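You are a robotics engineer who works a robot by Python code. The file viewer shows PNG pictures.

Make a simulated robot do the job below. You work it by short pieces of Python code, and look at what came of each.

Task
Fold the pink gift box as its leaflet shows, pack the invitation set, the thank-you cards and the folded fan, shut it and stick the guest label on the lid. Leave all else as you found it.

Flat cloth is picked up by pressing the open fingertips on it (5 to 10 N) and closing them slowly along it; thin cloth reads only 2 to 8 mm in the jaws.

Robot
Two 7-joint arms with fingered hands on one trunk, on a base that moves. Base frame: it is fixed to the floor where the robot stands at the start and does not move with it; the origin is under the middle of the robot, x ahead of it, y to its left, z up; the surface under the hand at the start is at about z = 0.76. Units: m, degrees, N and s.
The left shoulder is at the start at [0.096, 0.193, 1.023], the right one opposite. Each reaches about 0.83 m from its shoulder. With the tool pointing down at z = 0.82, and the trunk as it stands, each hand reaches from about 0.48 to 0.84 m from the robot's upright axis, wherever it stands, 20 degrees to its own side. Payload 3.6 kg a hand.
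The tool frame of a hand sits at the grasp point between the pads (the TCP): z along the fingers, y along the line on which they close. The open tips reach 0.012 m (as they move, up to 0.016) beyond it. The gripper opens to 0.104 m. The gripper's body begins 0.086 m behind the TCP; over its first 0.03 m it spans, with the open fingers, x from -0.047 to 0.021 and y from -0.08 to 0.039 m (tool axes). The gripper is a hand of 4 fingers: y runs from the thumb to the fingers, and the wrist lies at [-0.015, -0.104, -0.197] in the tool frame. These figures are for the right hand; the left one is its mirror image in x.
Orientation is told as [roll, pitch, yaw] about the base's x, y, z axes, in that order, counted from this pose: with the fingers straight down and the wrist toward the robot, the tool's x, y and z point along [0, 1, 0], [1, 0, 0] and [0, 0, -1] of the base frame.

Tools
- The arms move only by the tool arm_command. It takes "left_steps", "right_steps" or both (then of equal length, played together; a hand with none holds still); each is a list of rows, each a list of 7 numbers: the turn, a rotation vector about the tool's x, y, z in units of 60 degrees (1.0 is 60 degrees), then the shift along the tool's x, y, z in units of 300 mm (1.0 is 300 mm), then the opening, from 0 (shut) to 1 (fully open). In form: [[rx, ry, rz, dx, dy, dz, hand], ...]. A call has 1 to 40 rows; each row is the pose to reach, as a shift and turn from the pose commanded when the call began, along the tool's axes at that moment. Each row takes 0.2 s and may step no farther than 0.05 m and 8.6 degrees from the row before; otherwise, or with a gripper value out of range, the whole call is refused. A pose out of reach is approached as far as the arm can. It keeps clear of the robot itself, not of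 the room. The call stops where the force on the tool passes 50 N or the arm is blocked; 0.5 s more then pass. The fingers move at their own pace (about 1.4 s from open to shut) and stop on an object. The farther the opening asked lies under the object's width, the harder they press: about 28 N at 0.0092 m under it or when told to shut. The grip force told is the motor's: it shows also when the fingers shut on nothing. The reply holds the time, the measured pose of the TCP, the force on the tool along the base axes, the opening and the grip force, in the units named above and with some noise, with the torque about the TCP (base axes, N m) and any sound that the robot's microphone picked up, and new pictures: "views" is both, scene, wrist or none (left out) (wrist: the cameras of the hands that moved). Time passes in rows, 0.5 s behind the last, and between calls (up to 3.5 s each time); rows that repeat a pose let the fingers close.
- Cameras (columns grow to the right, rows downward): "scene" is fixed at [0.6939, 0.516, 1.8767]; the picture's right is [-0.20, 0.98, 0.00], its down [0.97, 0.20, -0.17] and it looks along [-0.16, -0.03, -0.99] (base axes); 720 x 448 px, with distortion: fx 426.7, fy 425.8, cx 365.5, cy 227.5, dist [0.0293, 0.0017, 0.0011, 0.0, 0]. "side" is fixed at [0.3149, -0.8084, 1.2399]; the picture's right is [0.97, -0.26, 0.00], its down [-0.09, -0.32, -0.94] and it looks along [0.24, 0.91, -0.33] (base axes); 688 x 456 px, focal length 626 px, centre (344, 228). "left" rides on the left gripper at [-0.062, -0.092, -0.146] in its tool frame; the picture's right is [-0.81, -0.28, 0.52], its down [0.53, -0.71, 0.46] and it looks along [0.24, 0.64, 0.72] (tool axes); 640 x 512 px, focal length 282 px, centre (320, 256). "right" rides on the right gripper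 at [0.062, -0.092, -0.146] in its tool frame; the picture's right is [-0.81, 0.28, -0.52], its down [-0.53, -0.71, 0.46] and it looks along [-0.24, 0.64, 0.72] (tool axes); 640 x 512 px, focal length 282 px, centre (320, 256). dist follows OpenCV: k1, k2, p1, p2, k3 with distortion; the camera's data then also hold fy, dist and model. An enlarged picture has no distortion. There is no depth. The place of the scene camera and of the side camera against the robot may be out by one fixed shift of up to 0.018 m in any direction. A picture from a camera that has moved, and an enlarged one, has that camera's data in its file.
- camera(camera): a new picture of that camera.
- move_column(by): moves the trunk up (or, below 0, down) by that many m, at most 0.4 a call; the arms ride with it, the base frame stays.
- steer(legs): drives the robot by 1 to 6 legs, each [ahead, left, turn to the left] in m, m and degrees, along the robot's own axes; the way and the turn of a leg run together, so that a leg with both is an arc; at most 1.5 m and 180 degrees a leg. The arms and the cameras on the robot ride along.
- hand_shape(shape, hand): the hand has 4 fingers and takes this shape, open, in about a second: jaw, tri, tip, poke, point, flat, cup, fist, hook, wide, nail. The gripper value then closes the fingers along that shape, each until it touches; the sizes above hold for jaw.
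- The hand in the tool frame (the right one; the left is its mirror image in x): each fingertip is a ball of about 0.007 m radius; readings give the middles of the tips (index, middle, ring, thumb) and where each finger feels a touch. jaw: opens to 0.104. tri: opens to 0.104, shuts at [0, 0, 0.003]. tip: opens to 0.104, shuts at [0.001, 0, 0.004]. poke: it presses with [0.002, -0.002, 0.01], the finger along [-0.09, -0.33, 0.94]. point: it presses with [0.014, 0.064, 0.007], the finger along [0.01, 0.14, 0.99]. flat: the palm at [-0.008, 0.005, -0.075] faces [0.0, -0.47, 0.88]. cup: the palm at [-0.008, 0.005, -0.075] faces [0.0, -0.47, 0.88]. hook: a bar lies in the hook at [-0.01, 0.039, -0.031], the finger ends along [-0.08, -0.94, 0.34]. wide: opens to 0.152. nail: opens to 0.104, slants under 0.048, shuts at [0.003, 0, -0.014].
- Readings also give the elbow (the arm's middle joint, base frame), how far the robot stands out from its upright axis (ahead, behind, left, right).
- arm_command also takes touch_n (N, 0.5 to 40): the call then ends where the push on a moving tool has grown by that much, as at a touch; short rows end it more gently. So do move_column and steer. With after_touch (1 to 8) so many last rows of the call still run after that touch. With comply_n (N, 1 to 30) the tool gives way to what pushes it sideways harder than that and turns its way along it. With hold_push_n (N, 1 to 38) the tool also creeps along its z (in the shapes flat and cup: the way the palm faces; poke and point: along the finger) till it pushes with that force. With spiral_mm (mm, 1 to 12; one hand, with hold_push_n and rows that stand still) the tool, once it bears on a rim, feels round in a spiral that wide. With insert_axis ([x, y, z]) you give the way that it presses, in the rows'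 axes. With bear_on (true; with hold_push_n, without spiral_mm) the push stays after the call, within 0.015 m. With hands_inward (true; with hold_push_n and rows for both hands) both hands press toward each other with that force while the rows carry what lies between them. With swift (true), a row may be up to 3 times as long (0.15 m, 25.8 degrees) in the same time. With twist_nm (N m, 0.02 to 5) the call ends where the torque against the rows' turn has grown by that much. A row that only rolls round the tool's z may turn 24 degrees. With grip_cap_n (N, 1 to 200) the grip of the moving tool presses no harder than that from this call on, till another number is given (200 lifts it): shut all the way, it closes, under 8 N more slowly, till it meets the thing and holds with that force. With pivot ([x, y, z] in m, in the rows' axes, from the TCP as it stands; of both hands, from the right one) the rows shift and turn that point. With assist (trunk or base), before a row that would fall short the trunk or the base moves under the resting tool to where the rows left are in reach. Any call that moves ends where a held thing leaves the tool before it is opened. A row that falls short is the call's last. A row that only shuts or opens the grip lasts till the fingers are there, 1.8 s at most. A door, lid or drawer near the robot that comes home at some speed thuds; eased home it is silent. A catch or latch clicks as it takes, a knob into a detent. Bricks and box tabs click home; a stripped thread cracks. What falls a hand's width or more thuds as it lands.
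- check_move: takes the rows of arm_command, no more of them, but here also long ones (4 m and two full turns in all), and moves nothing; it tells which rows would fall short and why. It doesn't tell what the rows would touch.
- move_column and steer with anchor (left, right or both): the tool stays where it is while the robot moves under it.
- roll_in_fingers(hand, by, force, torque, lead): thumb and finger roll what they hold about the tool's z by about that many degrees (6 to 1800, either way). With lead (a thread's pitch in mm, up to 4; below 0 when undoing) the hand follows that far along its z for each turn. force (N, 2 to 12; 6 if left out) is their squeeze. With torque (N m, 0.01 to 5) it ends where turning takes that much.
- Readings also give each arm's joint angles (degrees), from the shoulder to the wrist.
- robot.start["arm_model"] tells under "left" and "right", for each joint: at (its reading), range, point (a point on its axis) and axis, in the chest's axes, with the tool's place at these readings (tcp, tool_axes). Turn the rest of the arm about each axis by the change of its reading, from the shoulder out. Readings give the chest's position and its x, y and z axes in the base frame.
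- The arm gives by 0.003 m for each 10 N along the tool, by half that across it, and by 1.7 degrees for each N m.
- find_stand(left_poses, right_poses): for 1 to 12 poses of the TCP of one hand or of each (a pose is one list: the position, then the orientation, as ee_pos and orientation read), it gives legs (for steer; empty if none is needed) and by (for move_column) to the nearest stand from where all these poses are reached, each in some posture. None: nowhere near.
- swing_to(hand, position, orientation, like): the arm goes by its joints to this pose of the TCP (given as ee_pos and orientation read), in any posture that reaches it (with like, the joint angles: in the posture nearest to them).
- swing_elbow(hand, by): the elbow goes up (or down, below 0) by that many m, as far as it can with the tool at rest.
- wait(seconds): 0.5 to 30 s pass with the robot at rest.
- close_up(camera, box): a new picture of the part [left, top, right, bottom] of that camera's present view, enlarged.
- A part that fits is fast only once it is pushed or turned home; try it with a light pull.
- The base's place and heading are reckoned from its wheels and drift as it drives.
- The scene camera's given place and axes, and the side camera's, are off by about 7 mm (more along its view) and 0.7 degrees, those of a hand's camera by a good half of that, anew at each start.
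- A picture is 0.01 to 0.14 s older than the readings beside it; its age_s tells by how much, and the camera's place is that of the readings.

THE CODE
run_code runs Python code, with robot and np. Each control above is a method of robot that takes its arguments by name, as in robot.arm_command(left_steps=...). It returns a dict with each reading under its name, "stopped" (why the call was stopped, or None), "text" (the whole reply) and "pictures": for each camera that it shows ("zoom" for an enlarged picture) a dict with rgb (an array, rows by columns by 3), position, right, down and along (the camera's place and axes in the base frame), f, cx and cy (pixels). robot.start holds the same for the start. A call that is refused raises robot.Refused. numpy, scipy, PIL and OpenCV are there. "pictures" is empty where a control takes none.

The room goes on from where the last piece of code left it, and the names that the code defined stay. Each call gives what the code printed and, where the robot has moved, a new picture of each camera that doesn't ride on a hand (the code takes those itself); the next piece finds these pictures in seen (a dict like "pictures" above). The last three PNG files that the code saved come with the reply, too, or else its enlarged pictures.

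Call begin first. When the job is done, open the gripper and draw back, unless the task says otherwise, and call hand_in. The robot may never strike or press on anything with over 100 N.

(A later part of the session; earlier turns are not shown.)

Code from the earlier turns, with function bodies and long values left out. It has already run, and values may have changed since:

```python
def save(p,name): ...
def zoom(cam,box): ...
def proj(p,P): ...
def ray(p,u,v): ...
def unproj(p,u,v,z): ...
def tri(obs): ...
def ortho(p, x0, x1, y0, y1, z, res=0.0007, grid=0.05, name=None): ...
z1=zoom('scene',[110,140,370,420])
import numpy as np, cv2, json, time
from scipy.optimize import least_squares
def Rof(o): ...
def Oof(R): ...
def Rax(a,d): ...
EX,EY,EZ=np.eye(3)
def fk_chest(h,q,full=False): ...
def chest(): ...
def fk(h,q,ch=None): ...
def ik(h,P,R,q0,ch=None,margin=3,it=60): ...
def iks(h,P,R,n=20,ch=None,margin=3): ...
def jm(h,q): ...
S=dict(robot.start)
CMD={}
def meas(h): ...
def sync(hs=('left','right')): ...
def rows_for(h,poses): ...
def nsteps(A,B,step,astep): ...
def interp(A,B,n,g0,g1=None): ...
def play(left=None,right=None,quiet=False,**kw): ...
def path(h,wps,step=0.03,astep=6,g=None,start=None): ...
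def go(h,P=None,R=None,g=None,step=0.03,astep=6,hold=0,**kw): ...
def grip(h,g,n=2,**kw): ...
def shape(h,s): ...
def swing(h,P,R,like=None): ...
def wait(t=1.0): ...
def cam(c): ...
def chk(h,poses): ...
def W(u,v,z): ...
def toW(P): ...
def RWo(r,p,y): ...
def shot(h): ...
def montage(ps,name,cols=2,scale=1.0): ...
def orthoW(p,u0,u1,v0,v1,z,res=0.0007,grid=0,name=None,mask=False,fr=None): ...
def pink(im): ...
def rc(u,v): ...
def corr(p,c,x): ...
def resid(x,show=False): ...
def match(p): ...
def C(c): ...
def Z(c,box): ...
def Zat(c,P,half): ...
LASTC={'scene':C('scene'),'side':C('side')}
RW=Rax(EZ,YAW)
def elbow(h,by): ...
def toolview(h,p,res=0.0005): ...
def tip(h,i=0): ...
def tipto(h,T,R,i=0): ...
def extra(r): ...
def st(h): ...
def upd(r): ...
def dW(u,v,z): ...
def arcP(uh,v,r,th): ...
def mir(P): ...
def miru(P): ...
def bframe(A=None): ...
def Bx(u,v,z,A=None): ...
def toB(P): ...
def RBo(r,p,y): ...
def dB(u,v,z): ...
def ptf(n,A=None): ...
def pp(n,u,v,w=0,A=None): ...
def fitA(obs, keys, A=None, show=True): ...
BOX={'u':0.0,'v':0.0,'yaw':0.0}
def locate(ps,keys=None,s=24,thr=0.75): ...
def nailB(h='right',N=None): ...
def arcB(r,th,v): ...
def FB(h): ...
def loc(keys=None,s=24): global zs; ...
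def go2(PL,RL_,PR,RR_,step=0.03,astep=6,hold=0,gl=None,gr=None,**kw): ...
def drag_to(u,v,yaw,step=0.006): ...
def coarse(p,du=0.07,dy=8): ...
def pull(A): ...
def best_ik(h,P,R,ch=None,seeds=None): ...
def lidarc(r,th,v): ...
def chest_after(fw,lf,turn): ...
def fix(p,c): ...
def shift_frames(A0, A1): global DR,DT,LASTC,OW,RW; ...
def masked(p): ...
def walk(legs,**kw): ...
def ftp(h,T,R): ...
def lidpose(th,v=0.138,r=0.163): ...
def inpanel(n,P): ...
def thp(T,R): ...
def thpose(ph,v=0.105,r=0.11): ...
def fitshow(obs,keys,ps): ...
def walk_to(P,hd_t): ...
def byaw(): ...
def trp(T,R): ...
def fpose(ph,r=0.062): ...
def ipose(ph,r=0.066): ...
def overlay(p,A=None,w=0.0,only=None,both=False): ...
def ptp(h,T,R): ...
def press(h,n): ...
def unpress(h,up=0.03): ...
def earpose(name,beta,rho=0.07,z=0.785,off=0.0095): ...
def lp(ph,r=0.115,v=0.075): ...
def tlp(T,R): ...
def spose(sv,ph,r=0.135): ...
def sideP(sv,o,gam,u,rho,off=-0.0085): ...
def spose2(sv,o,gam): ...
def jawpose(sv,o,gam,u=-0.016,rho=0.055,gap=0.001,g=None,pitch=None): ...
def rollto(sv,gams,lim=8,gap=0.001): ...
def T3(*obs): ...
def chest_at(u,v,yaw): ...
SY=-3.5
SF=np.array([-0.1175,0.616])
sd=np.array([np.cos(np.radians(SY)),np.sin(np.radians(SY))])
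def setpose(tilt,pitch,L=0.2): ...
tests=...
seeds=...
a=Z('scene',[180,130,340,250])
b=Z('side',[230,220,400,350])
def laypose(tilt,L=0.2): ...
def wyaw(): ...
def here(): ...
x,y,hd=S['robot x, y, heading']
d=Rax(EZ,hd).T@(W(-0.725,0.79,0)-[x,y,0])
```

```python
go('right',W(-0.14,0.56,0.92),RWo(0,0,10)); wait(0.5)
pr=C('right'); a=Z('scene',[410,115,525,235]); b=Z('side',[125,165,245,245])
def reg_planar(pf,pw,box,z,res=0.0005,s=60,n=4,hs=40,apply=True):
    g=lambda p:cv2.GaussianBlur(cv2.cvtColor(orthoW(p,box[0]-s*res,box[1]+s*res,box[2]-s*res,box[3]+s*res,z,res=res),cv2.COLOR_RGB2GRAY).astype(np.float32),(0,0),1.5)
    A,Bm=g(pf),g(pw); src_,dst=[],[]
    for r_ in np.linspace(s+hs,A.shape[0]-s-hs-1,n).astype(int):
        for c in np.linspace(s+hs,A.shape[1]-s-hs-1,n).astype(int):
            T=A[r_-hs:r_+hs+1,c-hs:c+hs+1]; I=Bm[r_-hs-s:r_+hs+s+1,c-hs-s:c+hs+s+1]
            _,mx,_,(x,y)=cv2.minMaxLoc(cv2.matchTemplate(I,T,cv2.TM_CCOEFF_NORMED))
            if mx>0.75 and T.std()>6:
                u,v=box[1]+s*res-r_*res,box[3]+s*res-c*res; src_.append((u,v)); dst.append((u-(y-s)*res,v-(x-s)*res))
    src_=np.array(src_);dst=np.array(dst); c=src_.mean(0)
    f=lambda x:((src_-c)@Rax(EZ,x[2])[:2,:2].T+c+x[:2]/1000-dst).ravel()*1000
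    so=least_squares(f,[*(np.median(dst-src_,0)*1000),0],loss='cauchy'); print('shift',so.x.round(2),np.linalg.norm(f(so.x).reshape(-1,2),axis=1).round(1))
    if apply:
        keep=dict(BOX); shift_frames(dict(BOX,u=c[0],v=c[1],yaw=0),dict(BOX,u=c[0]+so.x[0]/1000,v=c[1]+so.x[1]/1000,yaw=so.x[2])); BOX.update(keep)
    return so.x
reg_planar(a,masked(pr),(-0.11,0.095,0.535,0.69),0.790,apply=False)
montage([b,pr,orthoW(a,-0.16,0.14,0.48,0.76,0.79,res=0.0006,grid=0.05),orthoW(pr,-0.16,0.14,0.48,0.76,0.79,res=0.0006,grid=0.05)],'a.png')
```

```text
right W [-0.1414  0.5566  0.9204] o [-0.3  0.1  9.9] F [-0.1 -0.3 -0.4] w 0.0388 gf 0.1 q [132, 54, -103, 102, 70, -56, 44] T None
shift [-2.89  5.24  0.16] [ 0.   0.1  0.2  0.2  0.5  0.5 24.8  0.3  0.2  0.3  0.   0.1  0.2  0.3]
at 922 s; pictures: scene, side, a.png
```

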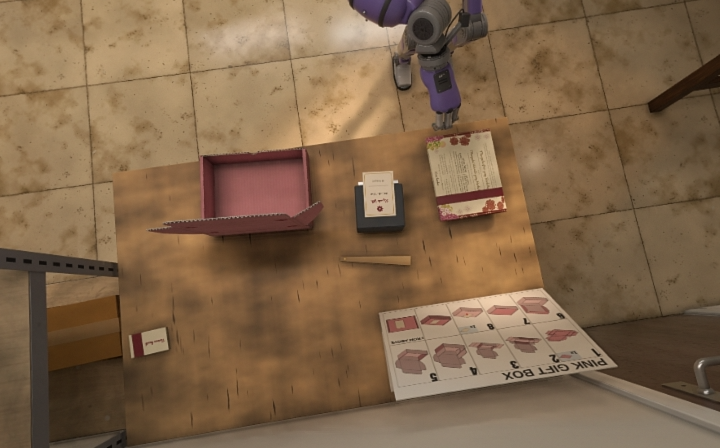

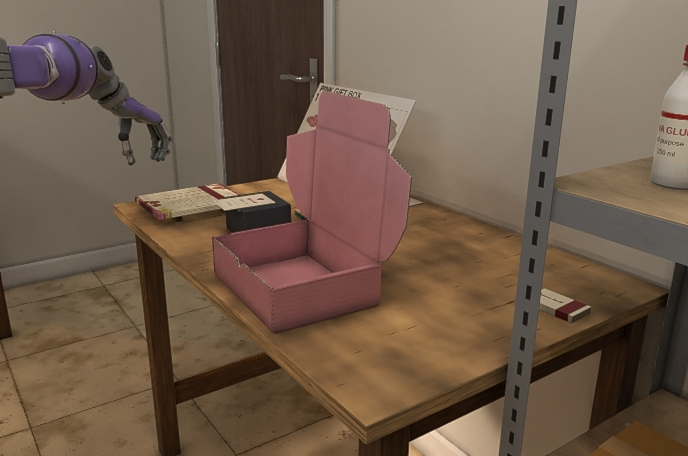

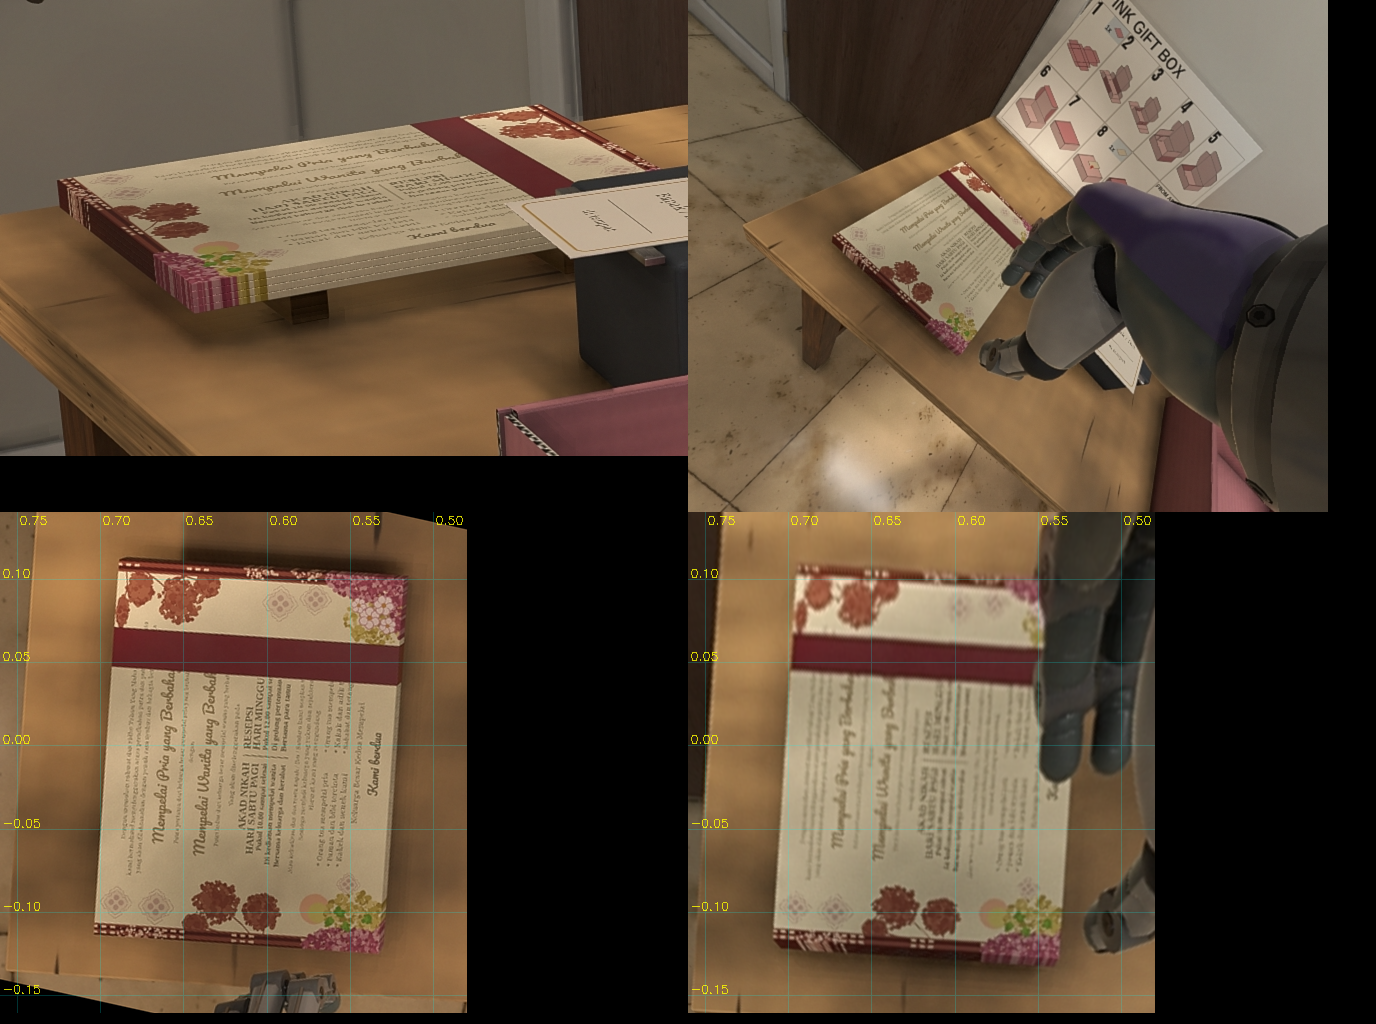

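```python
import inspect
x=reg_planar(a,masked(pr),(-0.11,0.095,0.535,0.69),0.790,apply=True)
pr=C('right'); sc=C('scene'); sd_=C('side')
a=Zat('scene',W(0,0.61,0.79),130) if False else a
x=reg_planar(a,masked(pr),(-0.11,0.095,0.535,0.69),0.790,apply=False)
print(SF,sd,SY)
st('right'); st('left'); print(here())
montage([sc['rgb'],sd_['rgb'],pr['rgb']],'m.png',2)
```

```text
shift [-2.89  5.24  0.16] [ 0.   0.1  0.2  0.2  0.5  0.5 24.8  0.3  0.2  0.3  0.   0.1  0.2  0.3]
frame shift mm [-2.9  5.2  0. ] deg 0.16
shift [-2.92  5.23  0.17] [ 0.1  0.   0.2 24.6  0.2  0.2  0.5  0.3  0.2  0.2  0.3  0.1  0.   0.1  0.3]
[-0.1175  0.616 ] [ 0.9981 -0.061 ] -3.5
right W [-0.1392  0.5519  0.9205] o [-0.4  0.   9.8] F [0.3 0.1 0.6] w 0.0388 gf 0.1 q [132, 54, -103, 103, 70, -56, 44] T None
left W [-0.3299  1.1199  1.0213] o [-0.1 -4.9 -9.1] F [-0.1  0.4 -0.2] w 0.1013 gf 0.0 q [107, 110, -57, 135, 92, -61, 24] T None
(array([-0.727,  0.779,  0.   ]), np.float64(-2.7))
at 922 s; pictures: m.png
```

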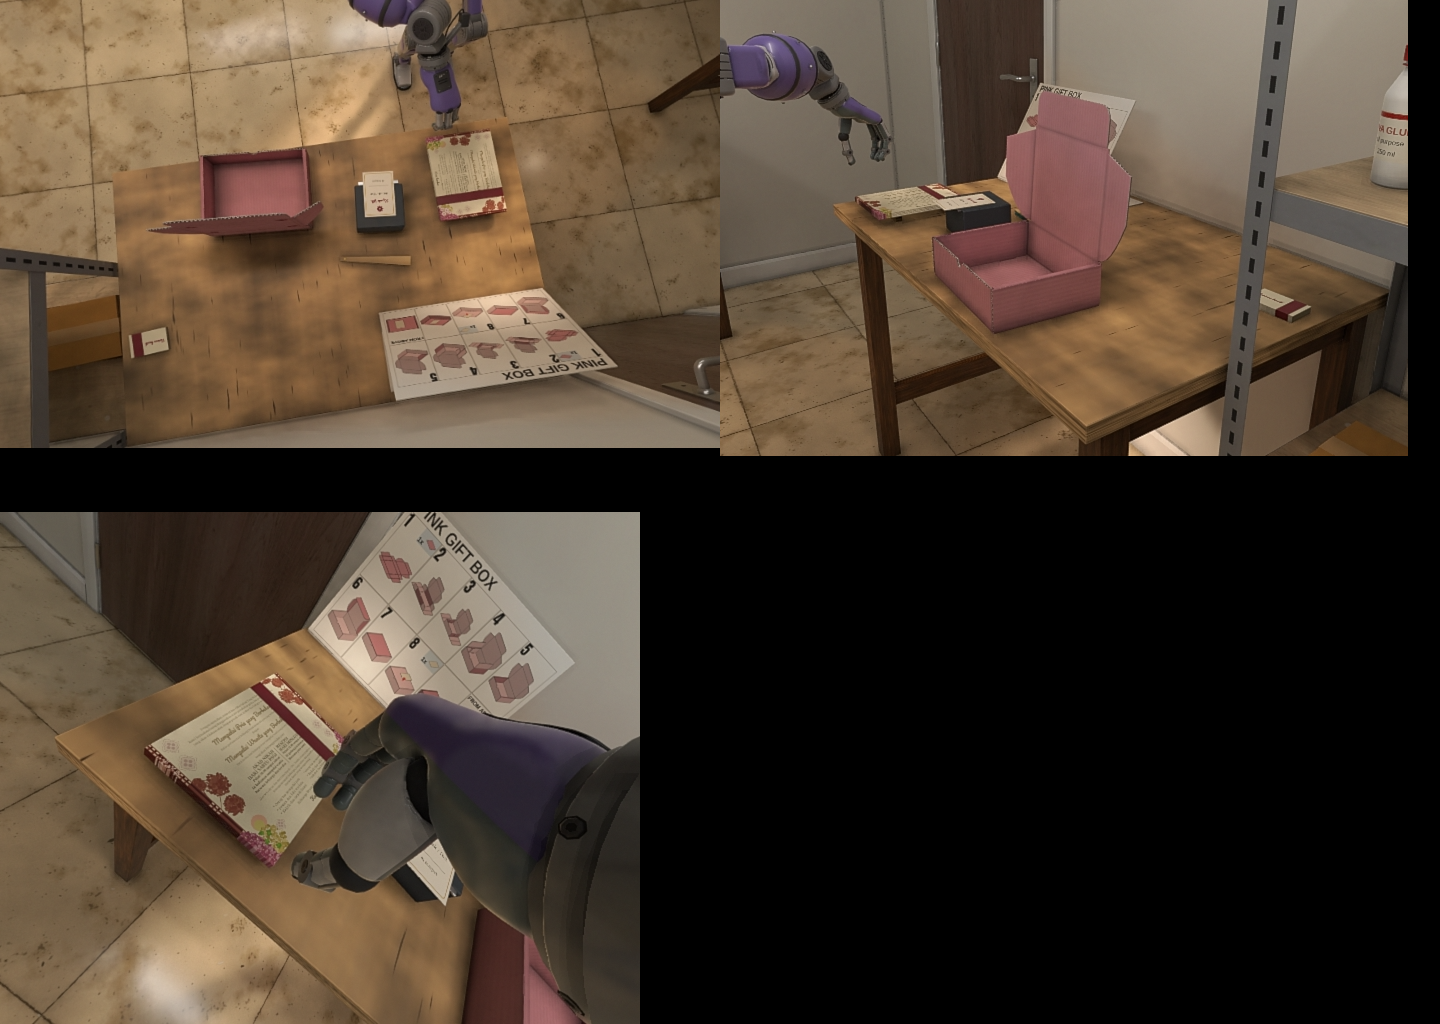

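```python
a=Z('scene',[400,110,540,240])
x=reg_planar(a,masked(pr),(-0.11,0.095,0.535,0.69),0.790,apply=False)
i1=orthoW(a,-0.2,0.15,0.45,0.78,0.79,res=0.0005,grid=0.02)
i2=orthoW(masked(pr),-0.2,0.15,0.45,0.78,0.79,res=0.0005,grid=0.02)
montage([i1,i2],'m.png',2)
l1=Z('scene',[378,295,458,345]); l2=Z('scene',[440,285,560,350])
montage([l1['rgb'][::-1,::-1],l2['rgb'][::-1,::-1]],'m2.png',2)
```

```text
shift [ 0.07 -0.02  0.02] [ 0.1  0.1  0.8 30.   0.1  0.1  0.4 30.2  0.1  0.1  0.1  0.1  0.1  0.1  0.1]
at 922 s; pictures: m.png, m2.png
```

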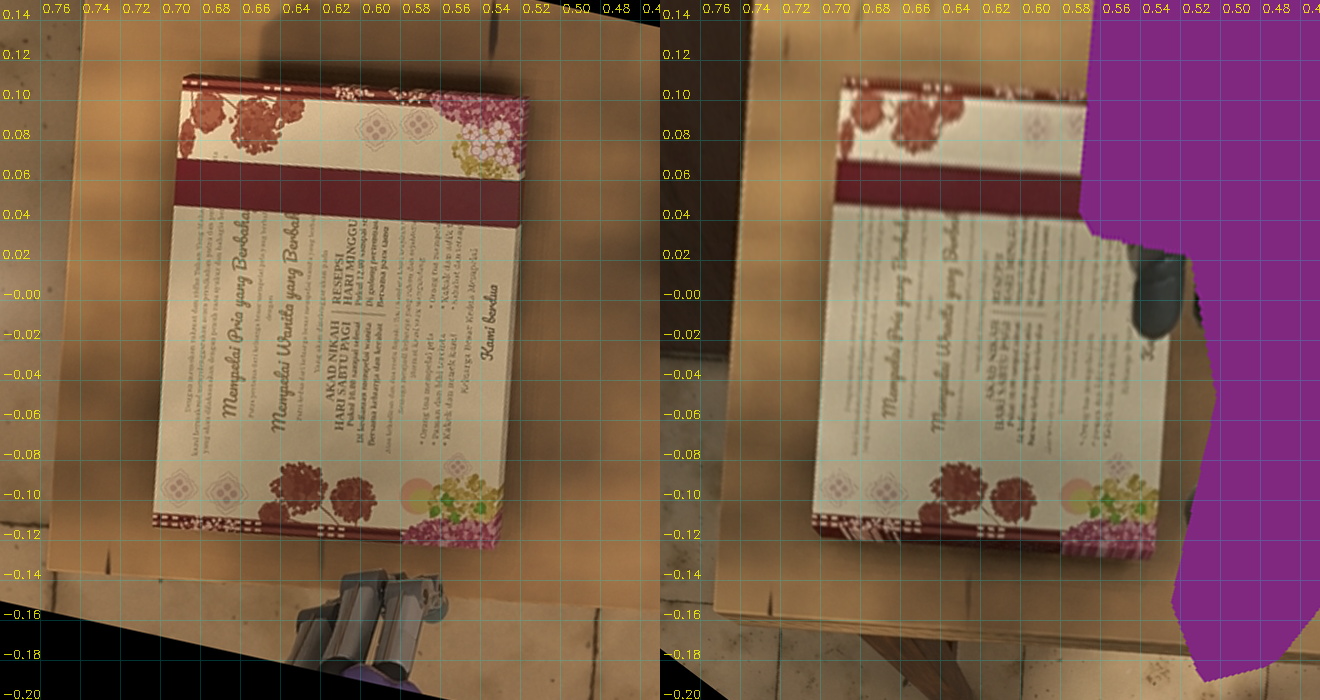

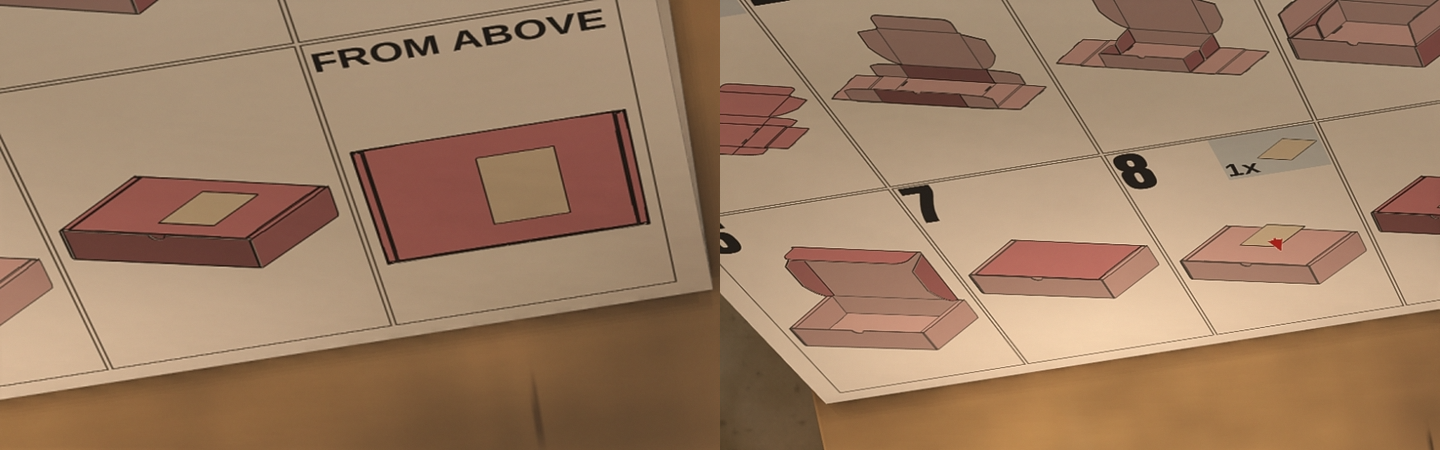

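```python
print(S['right_fingertips'])
R=RWo(0,-68,SY)
P0=W(-0.20,0.621,0.86); P1=W(-0.185,0.620,0.80)
print(chk('right',[(P0,R),(P1,R)]))
go('right',P0,R)
go('right',P1,R,touch_n=6)
print([toW(tip('right',i)).round(4) for i in range(4)])
z1=Zat('side',W(-0.16,0.62,0.79),70); pr=C('right')
montage([z1['rgb'],pr['rgb']],'m.png',2)
```

```text
[[0.0062, 0.0284, 0.0039], [-0.0109, 0.027, 0.004], [-0.027, 0.0278, 0.0009], [-0.0002, -0.0283, 0.0033]]
Traceback (most recent call last):
  File "code98", line 5, in <module>
    print(chk('right',[(P0,R),(P1,R)]))
          ~~~^^^^^^^^^^^^^^^^^^^^^^^^^
ValueError: not enough values to unpack (expected 3, got 2)
at 922 s; pictures: none, as the robot has not moved
```

```python
print(chk('right',[(P0,R,0.4),(P1,R,0.4)]))
go('right',P0,R)
go('right',P1,R,touch_n=6)
print([toW(tip('right',i)).round(4) for i in range(4)])
z1=Zat('side',W(-0.16,0.62,0.79),70); pr=C('right')
montage([z1['rgb'],pr['rgb']],'m.png',2)
```

```text
every row is in reach
right fingertips at the last pose, as now bent (base frame): [[0.161, 0.671, 0.825], [0.167, 0.655, 0.824], [0.17, 0.638, 0.826], [0.143, 0.658, 0.773]]
right W [-0.1988  0.6197  0.8599] o [ -0.3 -68.1  -3.4] F [ 0.2  0.1 -1. ] w 0.0388 gf 0.1 q [88, 46, -109, 117, -60, -93, 114] T None
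right W [-0.1846  0.62    0.799 ] o [ -0.5 -67.9  -3.4] F [0.3 0.5 0.4] w 0.0388 gf 0.0 q [83, 41, -110, 103, -62, -92, 122] T None
[array([-0.1699,  0.6253,  0.8238]), array([-0.1707,  0.6078,  0.8232]), array([-0.1752,  0.5923,  0.8245]), array([-0.1922,  0.6202,  0.7715])]
at 928 s; pictures: scene, side, m.png
```

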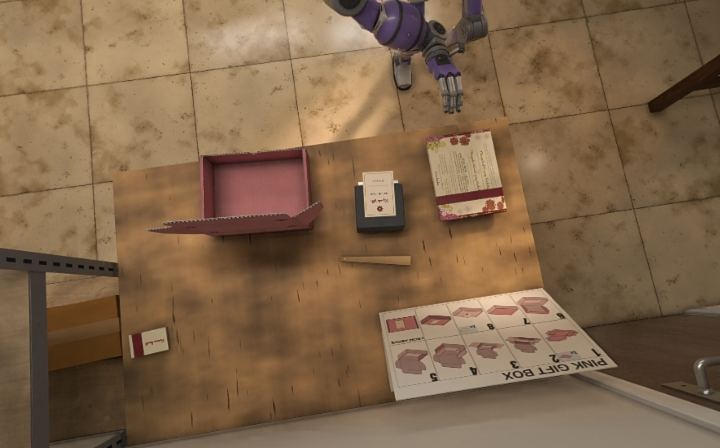

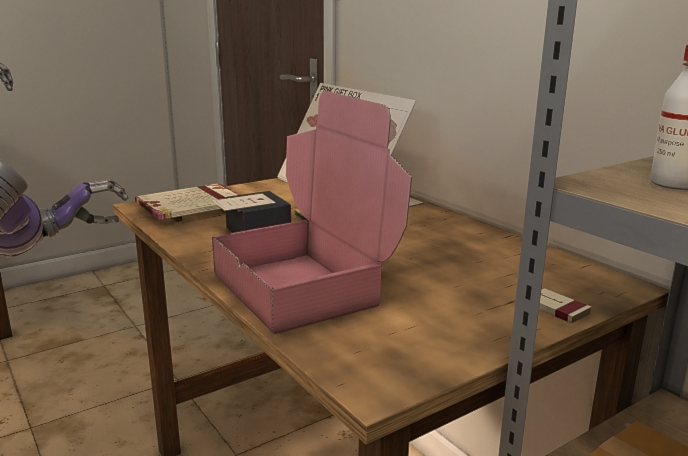

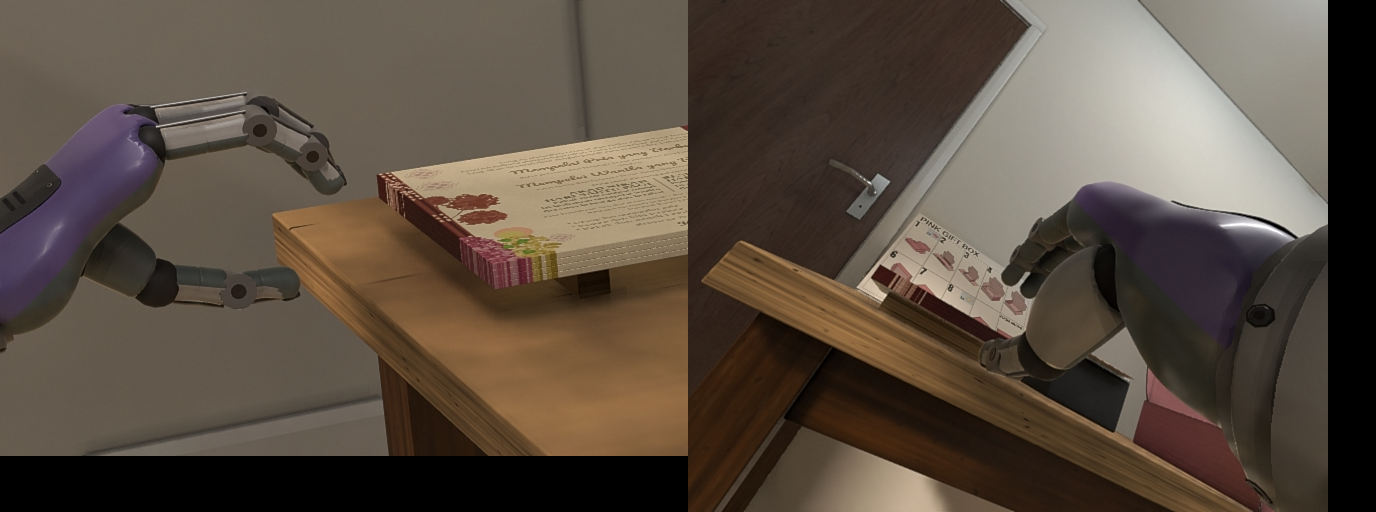

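```python
SF=np.array([-0.1165,0.617])
T=lambda s,z: W(*(SF+sd*s),z)
go('right',tipto('right',T(-0.02,0.7705),R,3),R,step=0.01,touch_n=2)
print(toW(tip('right',3)).round(4))
z1=Zat('side',W(-0.13,0.62,0.785),45)
go('right',tipto('right',T(-0.012,0.7685),R,3),R,step=0.004,touch_n=2)
print(toW(tip('right',3)).round(4), S['right_touches'] if 'right_touches' in S else [k for k in S])
z2=Zat('side',W(-0.13,0.62,0.785),45); pr=C('right')
montage([z1['rgb'],z2['rgb'],cv2.resize(pr['rgb'][230:430,200:450],None,fx=2.5,fy=2.5)],'m.png',2)
```

```text
right W [-0.1281  0.6178  0.7986] o [ -0.3 -68.   -3.5] F [0.6 0.2 0.2] w 0.0388 gf 0.0 q [86, 37, -107, 94, -58, -85, 126] T None
[-0.1357  0.618   0.7711]
right W [-0.1198  0.6157  0.7956] o [ -0.4 -68.   -3.3] F [ 0.5  0.4 -0.2] w 0.0388 gf 0.1 q [86, 37, -107, 92, -58, -84, 127] T None
[-0.1273  0.6159  0.7681] ['stopped', 'text', 'time', 'left_ee_pos', 'left_orientation', 'left_force', 'left_moment', 'left_grip_width', 'left_gripper_force', 'left_shape', 'left_fingertips', 'left_joint angles', 'left_elbow', 'right_ee_pos', 'right_orientation', 'right_force', 'right_moment', 'right_grip_width', 'right_gripper_force', 'right_shape', 'right_fingertips', 'right_joint angles', 'right_elbow', 'trunk travel left (down, up)', 'robot x, y, heading', 'stands out', 'chest position', 'chest axes', 'pictures', 'arm_model', "right joints allow a turn about the tool's z of", 'left_mean force', 'right_mean force', 'right hand out of reach, approached as far as the arm can', "left joints allow a turn about the tool's z of", 'left hand out of reach, approached as far as the arm can', 'left_touch', 'stopped in row 10 (left hand)', 'left_still pressing with', 'stopped in row 10 (right hand)', 'right_touch', 'stopped in row 4 (left hand)', 'stopped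 in row 8 (right hand)', 'stopped in row 7 (left hand)', 'stopped in row 6 (right hand)', 'stopped in row 7 (right hand)', 'right_still pressing with', 'stopped in row 9 (left hand)', 'stopped in row 6 (left hand)', 'stopped in row 3 (left hand)', 'heard']
at 932 s; pictures: scene, side, m.png
```

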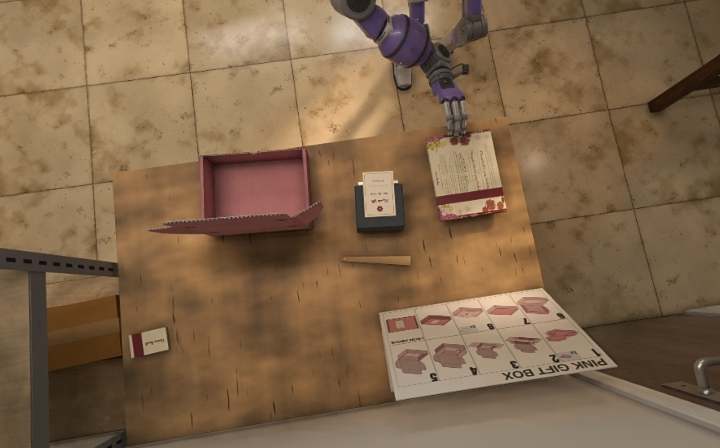

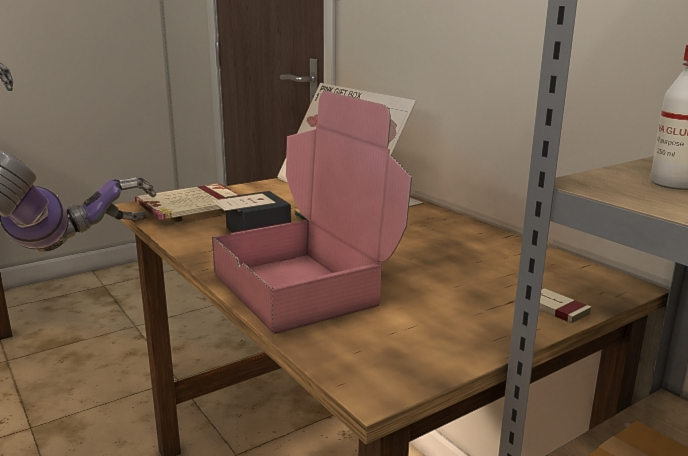

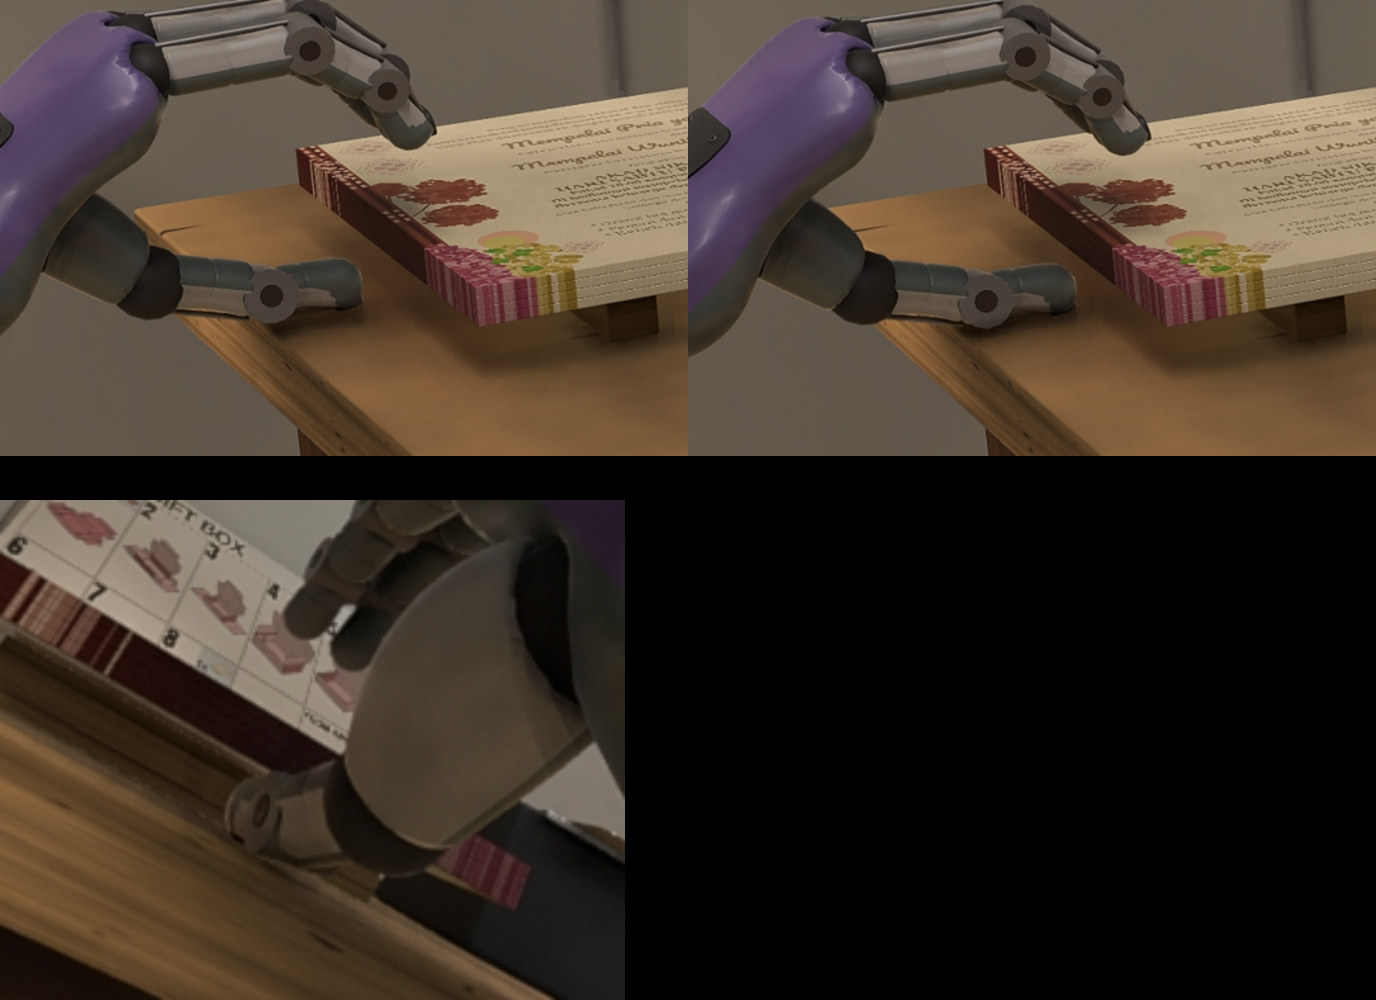

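```python
go('right',CMD['right'][0]+dW(sd[0]*0.016,sd[1]*0.016,-0.0003),R,step=0.003,touch_n=1.5)
print(toW(tip('right',3)).round(4), [l for l in S['text'].split('\n') if 'touch' in l])
z2=Zat('side',W(-0.11,0.62,0.785),45); a2=Z('scene',[400,110,540,240])
i1=orthoW(a2,-0.2,0.15,0.45,0.78,0.79,res=0.0005,grid=0.02)
montage([z2['rgb'],i1],'m.png',2)
```

```text
stopped: stopped in row 6 (right hand): the force on the tool changed by as much as was asked; the commanded pose now lies on the row's line, as far along as the tool got
right W [-0.1027  0.6143  0.7954] o [ -0.3 -67.9  -3.4] F [0.8 0.6 1.6] w 0.0398 gf 0.0 q [88, 35, -107, 88, -57, -82, 129] T [None, None, None, [-0.0004, -0.0438, -0.014]]
[-0.1103  0.6146  0.7679] ['right_touch: [-, -, -, [-0.0004, -0.0438, -0.014]]']
at 934 s; pictures: scene, side, m.png
```

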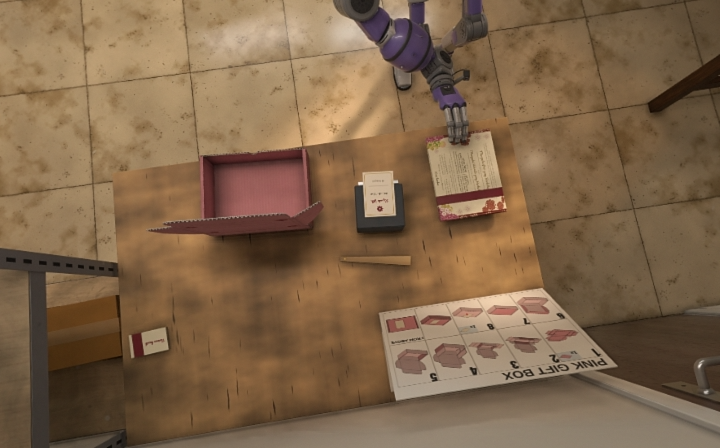

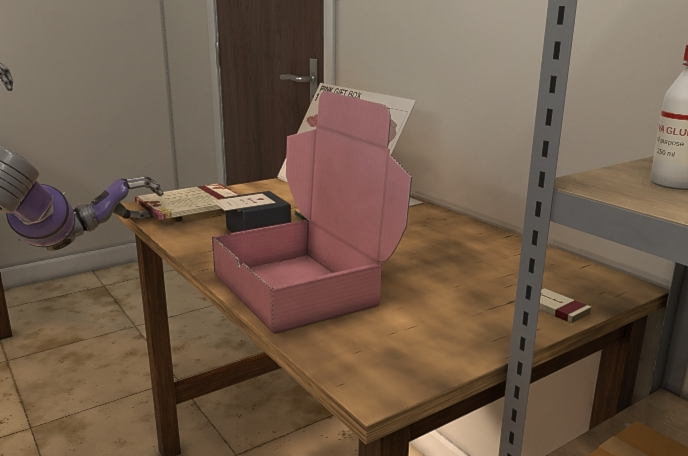

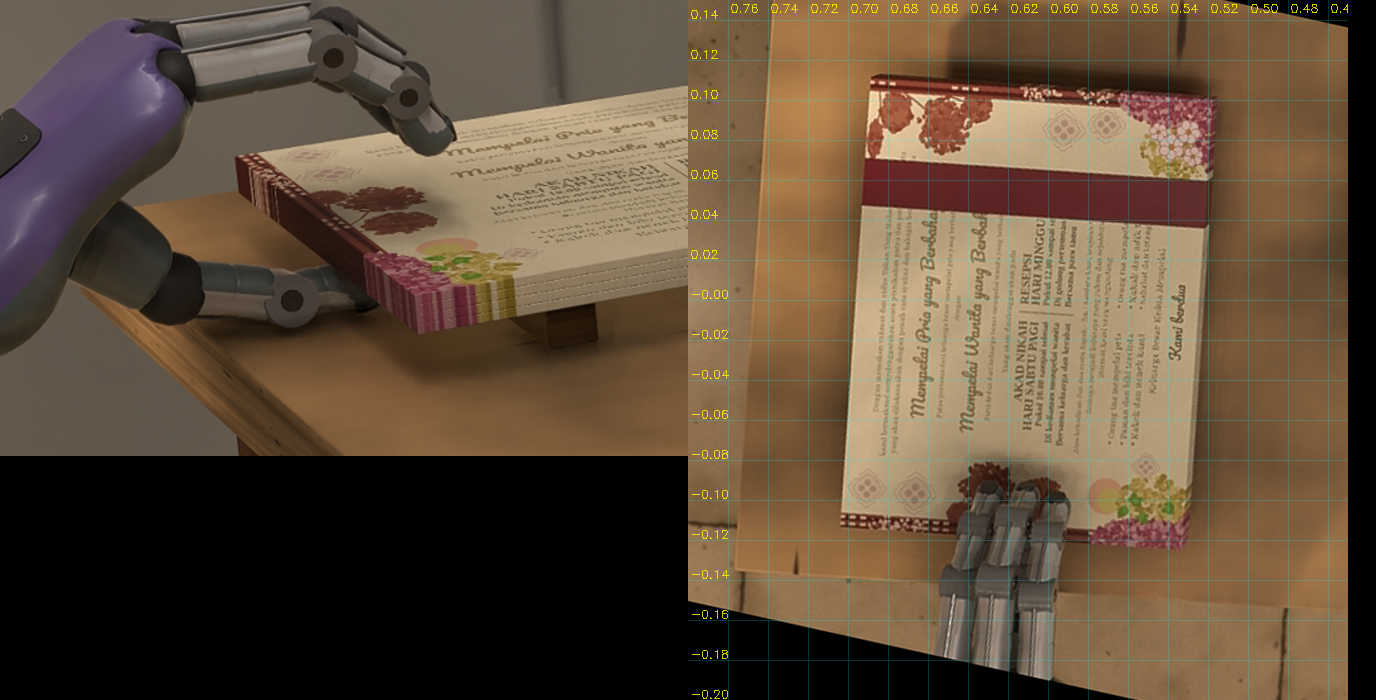

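```python
sync('right')
go('right',CMD['right'][0]+dW(sd[0]*0.012,sd[1]*0.012+0.001,0.0007),R,step=0.003,touch_n=3)
print(toW(tip('right',3)).round(4))
z1=Zat('side',W(-0.11,0.62,0.785),45)
go('right',CMD['right'][0]+dW(0,0,0.010),R,step=0.003,hold=4)
print(toW(tip('right',3)).round(4),S.get('right_mean force'))
z2=Zat('side',W(-0.11,0.62,0.785),45); a2=Z('scene',[400,110,540,240])
i1=orthoW(a2,-0.2,0.15,0.45,0.78,0.79,res=0.0005,grid=0.02)
montage([z1['rgb'],z2['rgb'],i1],'m.png',2)
```

```text
right W [-0.091   0.6143  0.7975] o [ -0.3 -68.1  -3. ] F [-0.3 -0.7  3. ] w 0.0427 gf 0.1 q [88, 34, -106, 86, -57, -80, 130] T [None, None, None, [-0.001, -0.0459, -0.015]]
[-0.1001  0.6141  0.7706]
right W [-0.0921  0.6152  0.8055] o [ -0.4 -68.2  -3.1] F [-0.5  0.2 -1.3] w 0.0418 gf 0.0 q [88, 35, -106, 88, -57, -80, 129] T [None, None, None, [0.0004, -0.0214, 0.0002]]
[-0.0998  0.6151  0.7771] [-0.13, 0.37, -0.98]
at 937 s; pictures: scene, side, m.png
```

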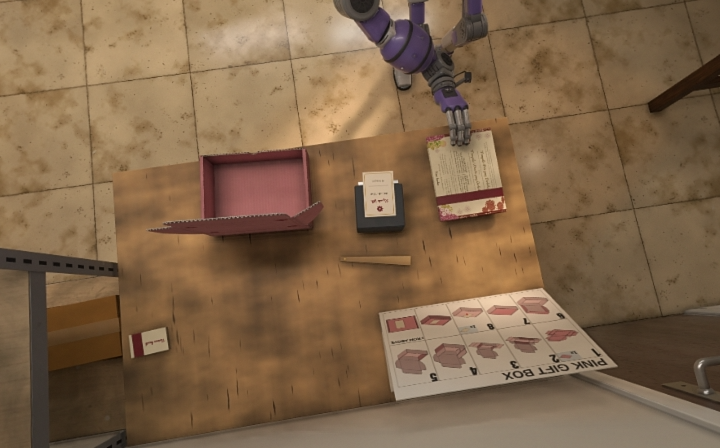

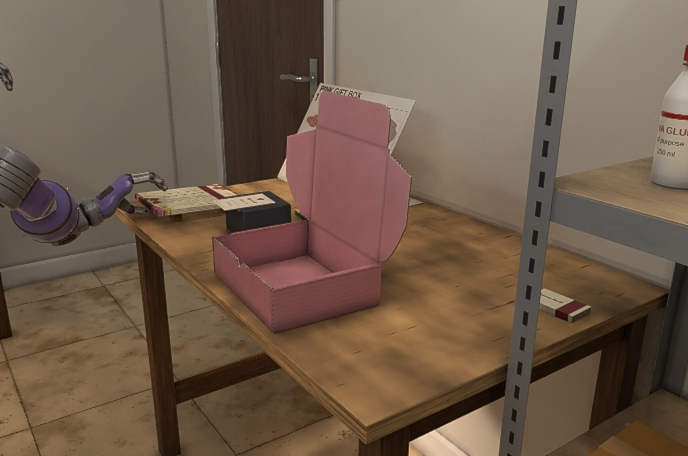

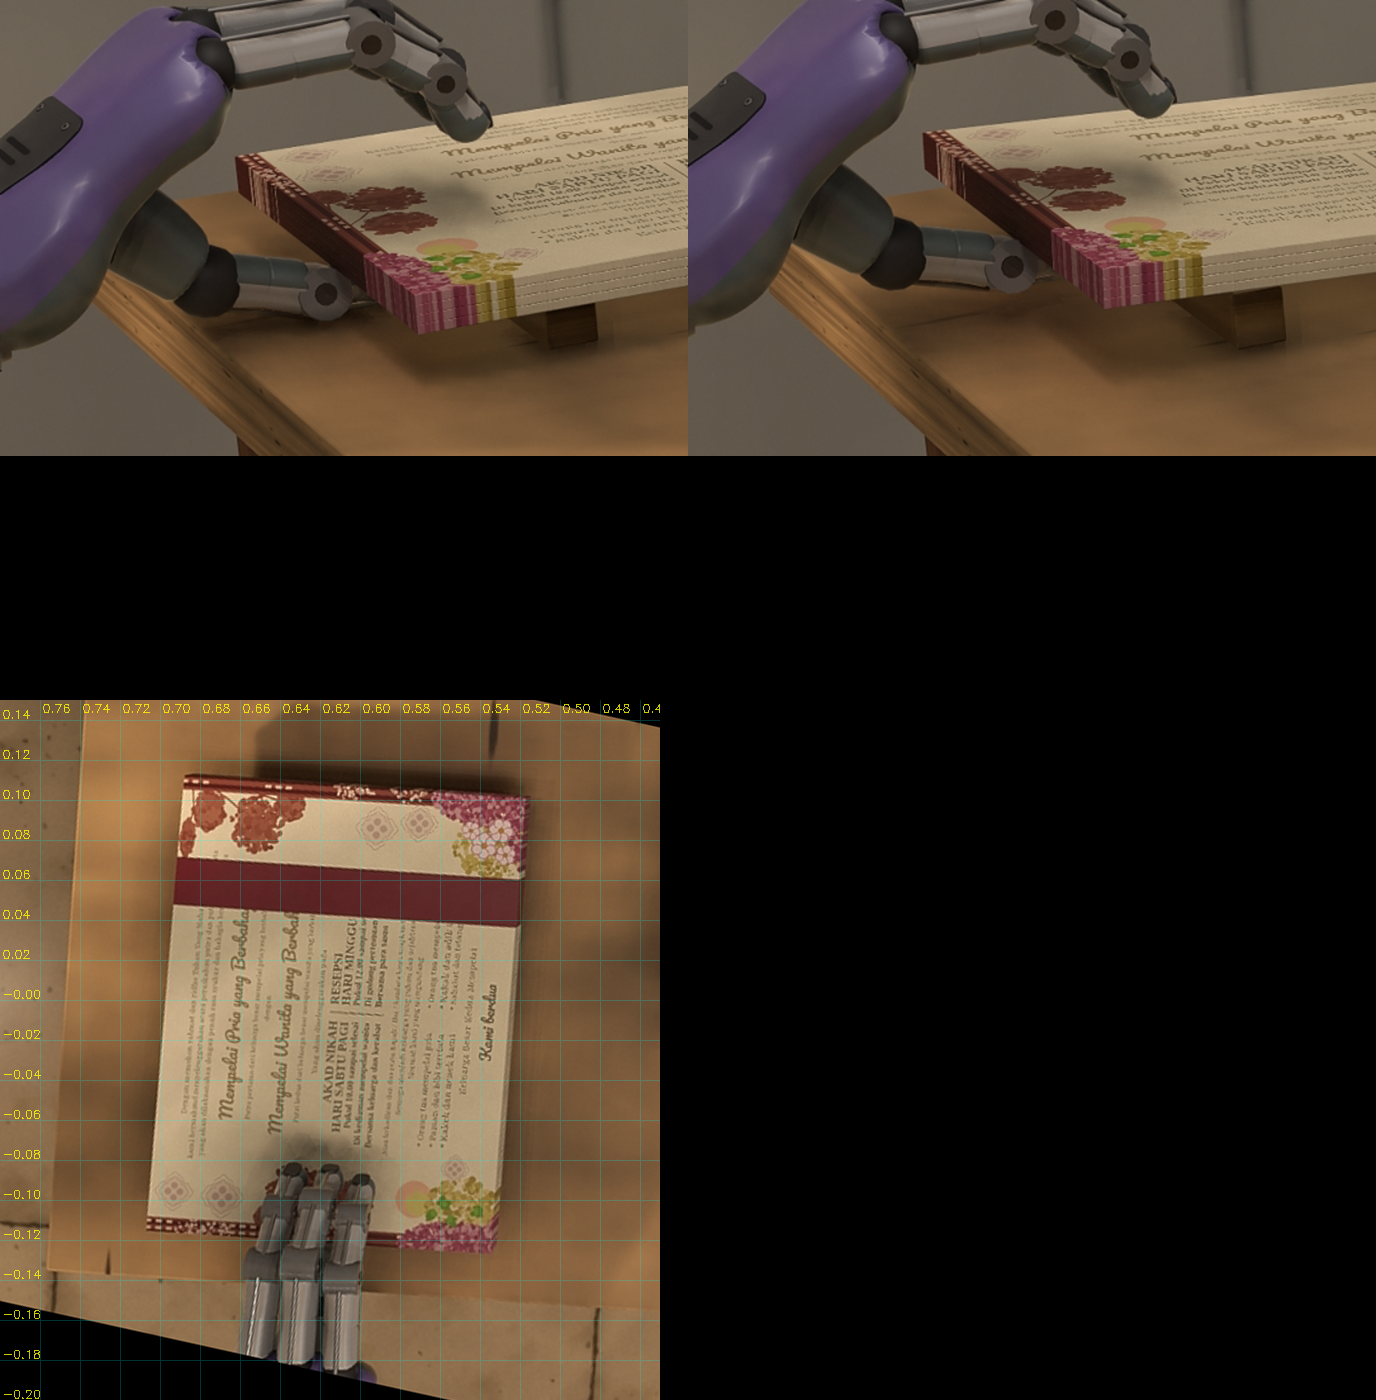

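```python
P,R=CMD['right']
play(right=[(P-dW(0.005*k/8,0,0.004*k/8),R,0.4-0.3*k/8) for k in range(1,9)]+[(P-dW(0.005,0,0.004),R,0.0)]*4)
print([toW(tip('right',i)).round(4) for i in range(4)],S.get('right_mean force'),S['right_moment'])
z2=Zat('side',W(-0.06,0.62,0.80),75); a2=Z('scene',[400,110,540,240])
i1=orthoW(a2,-0.2,0.15,0.45,0.78,0.80,res=0.0005,grid=0.02)
montage([z2['rgb'],i1],'m.png',2)
```

```text
right W [-0.0977  0.6168  0.8022] o [ -0.8 -68.4  -2.6] F [ 0.6 -0.3 -0.2] w 0.0156 gf 27.9 q [88, 35, -106, 88, -57, -81, 129] T [[0.0074, 0.0113, 0.0039], [-0.0114, 0.0098, 0.0035], [-0.0266, 0.0096, 0.0005], [0.0011, -0.0029, -0.0005]]
[array([-0.0895,  0.6242,  0.8151]), array([-0.0901,  0.605 ,  0.8155]), array([-0.0939,  0.5902,  0.8165]), array([-0.0993,  0.618 ,  0.7946])] [0.59, 0.06, -0.01] [-0.06, -0.13, 0.04]
at 941 s; pictures: scene, side, m.png
```

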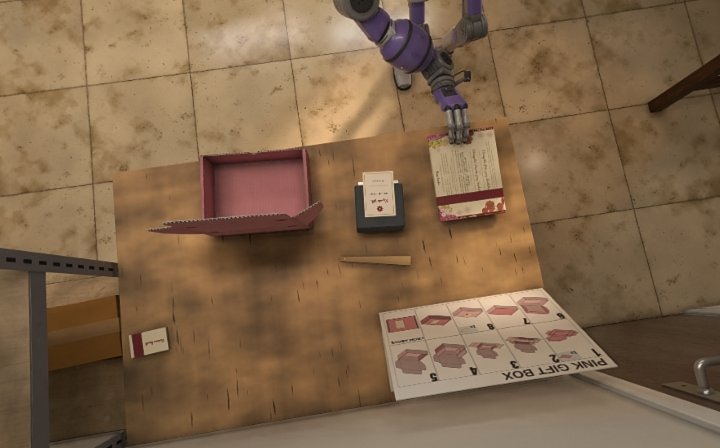

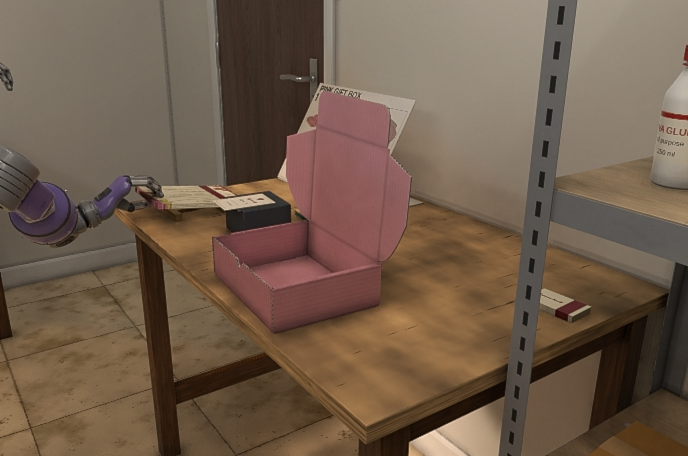

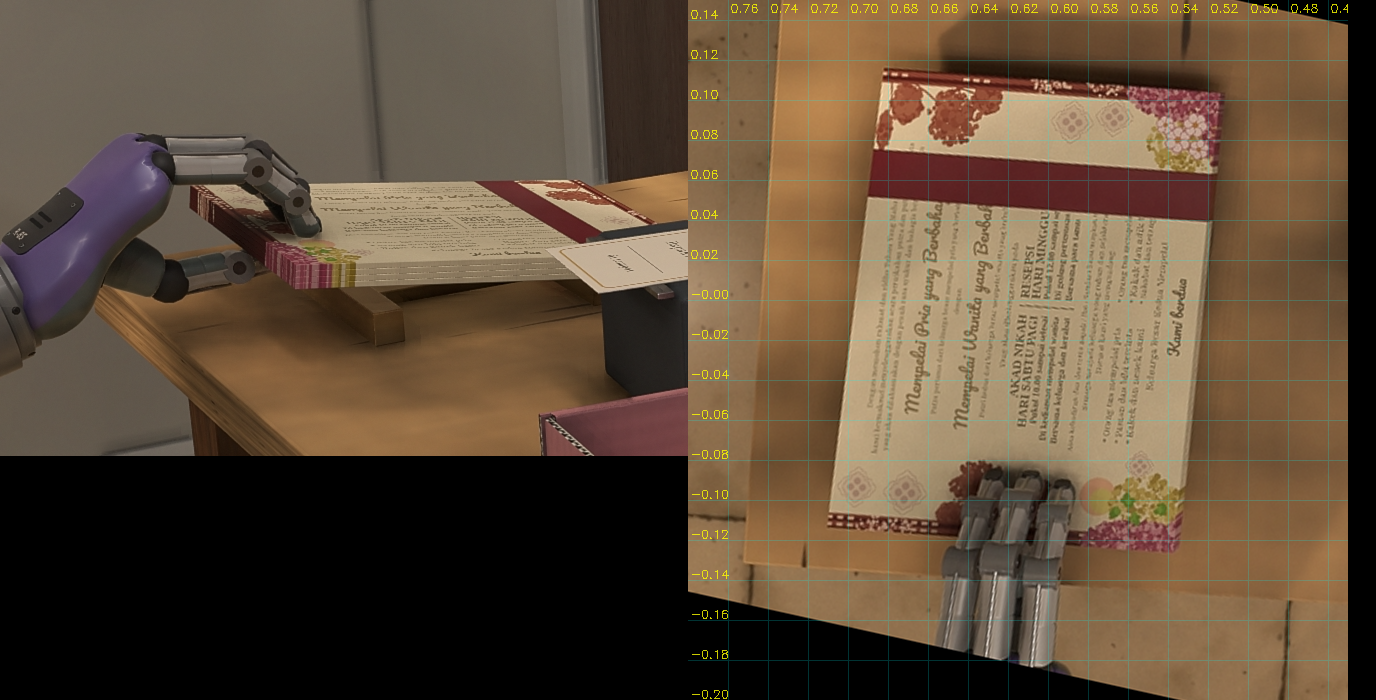

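```python
P,R=CMD['right']; off=P-setpose(10,-68)[0]
sp=lambda t,p:(setpose(t,p)[0]+off,setpose(t,p)[1])
play(right=path('right',[sp(17,-68),sp(25,-68),sp(32,-66)],step=0.008)+[(*sp(32,-66),0.0)]*3)
print(S.get('right_mean force'),S['right_moment'])
z2=Zat('side',W(-0.02,0.62,0.83),90); a2=Z('scene',[400,90,540,240])
montage([z2['rgb'],a2['rgb']],'m.png',2)
```

```text
right W [-0.069   0.6145  0.8718] o [  0.1 -66.2  -3.5] F [ 0.9 -0.6 -1.2] w 0.0155 gf 27.4 q [96, 39, -103, 96, -48, -75, 121] T [[0.006, 0.0113, 0.0023], [-0.0096, 0.0094, 0.0029], [-0.0273, 0.0089, -0.002], [0.001, -0.0007, 0.0001]]
[0.15, 0.24, -2.13] [-0.06, 0.12, 0.01]
at 944 s; pictures: scene, side, m.png
```

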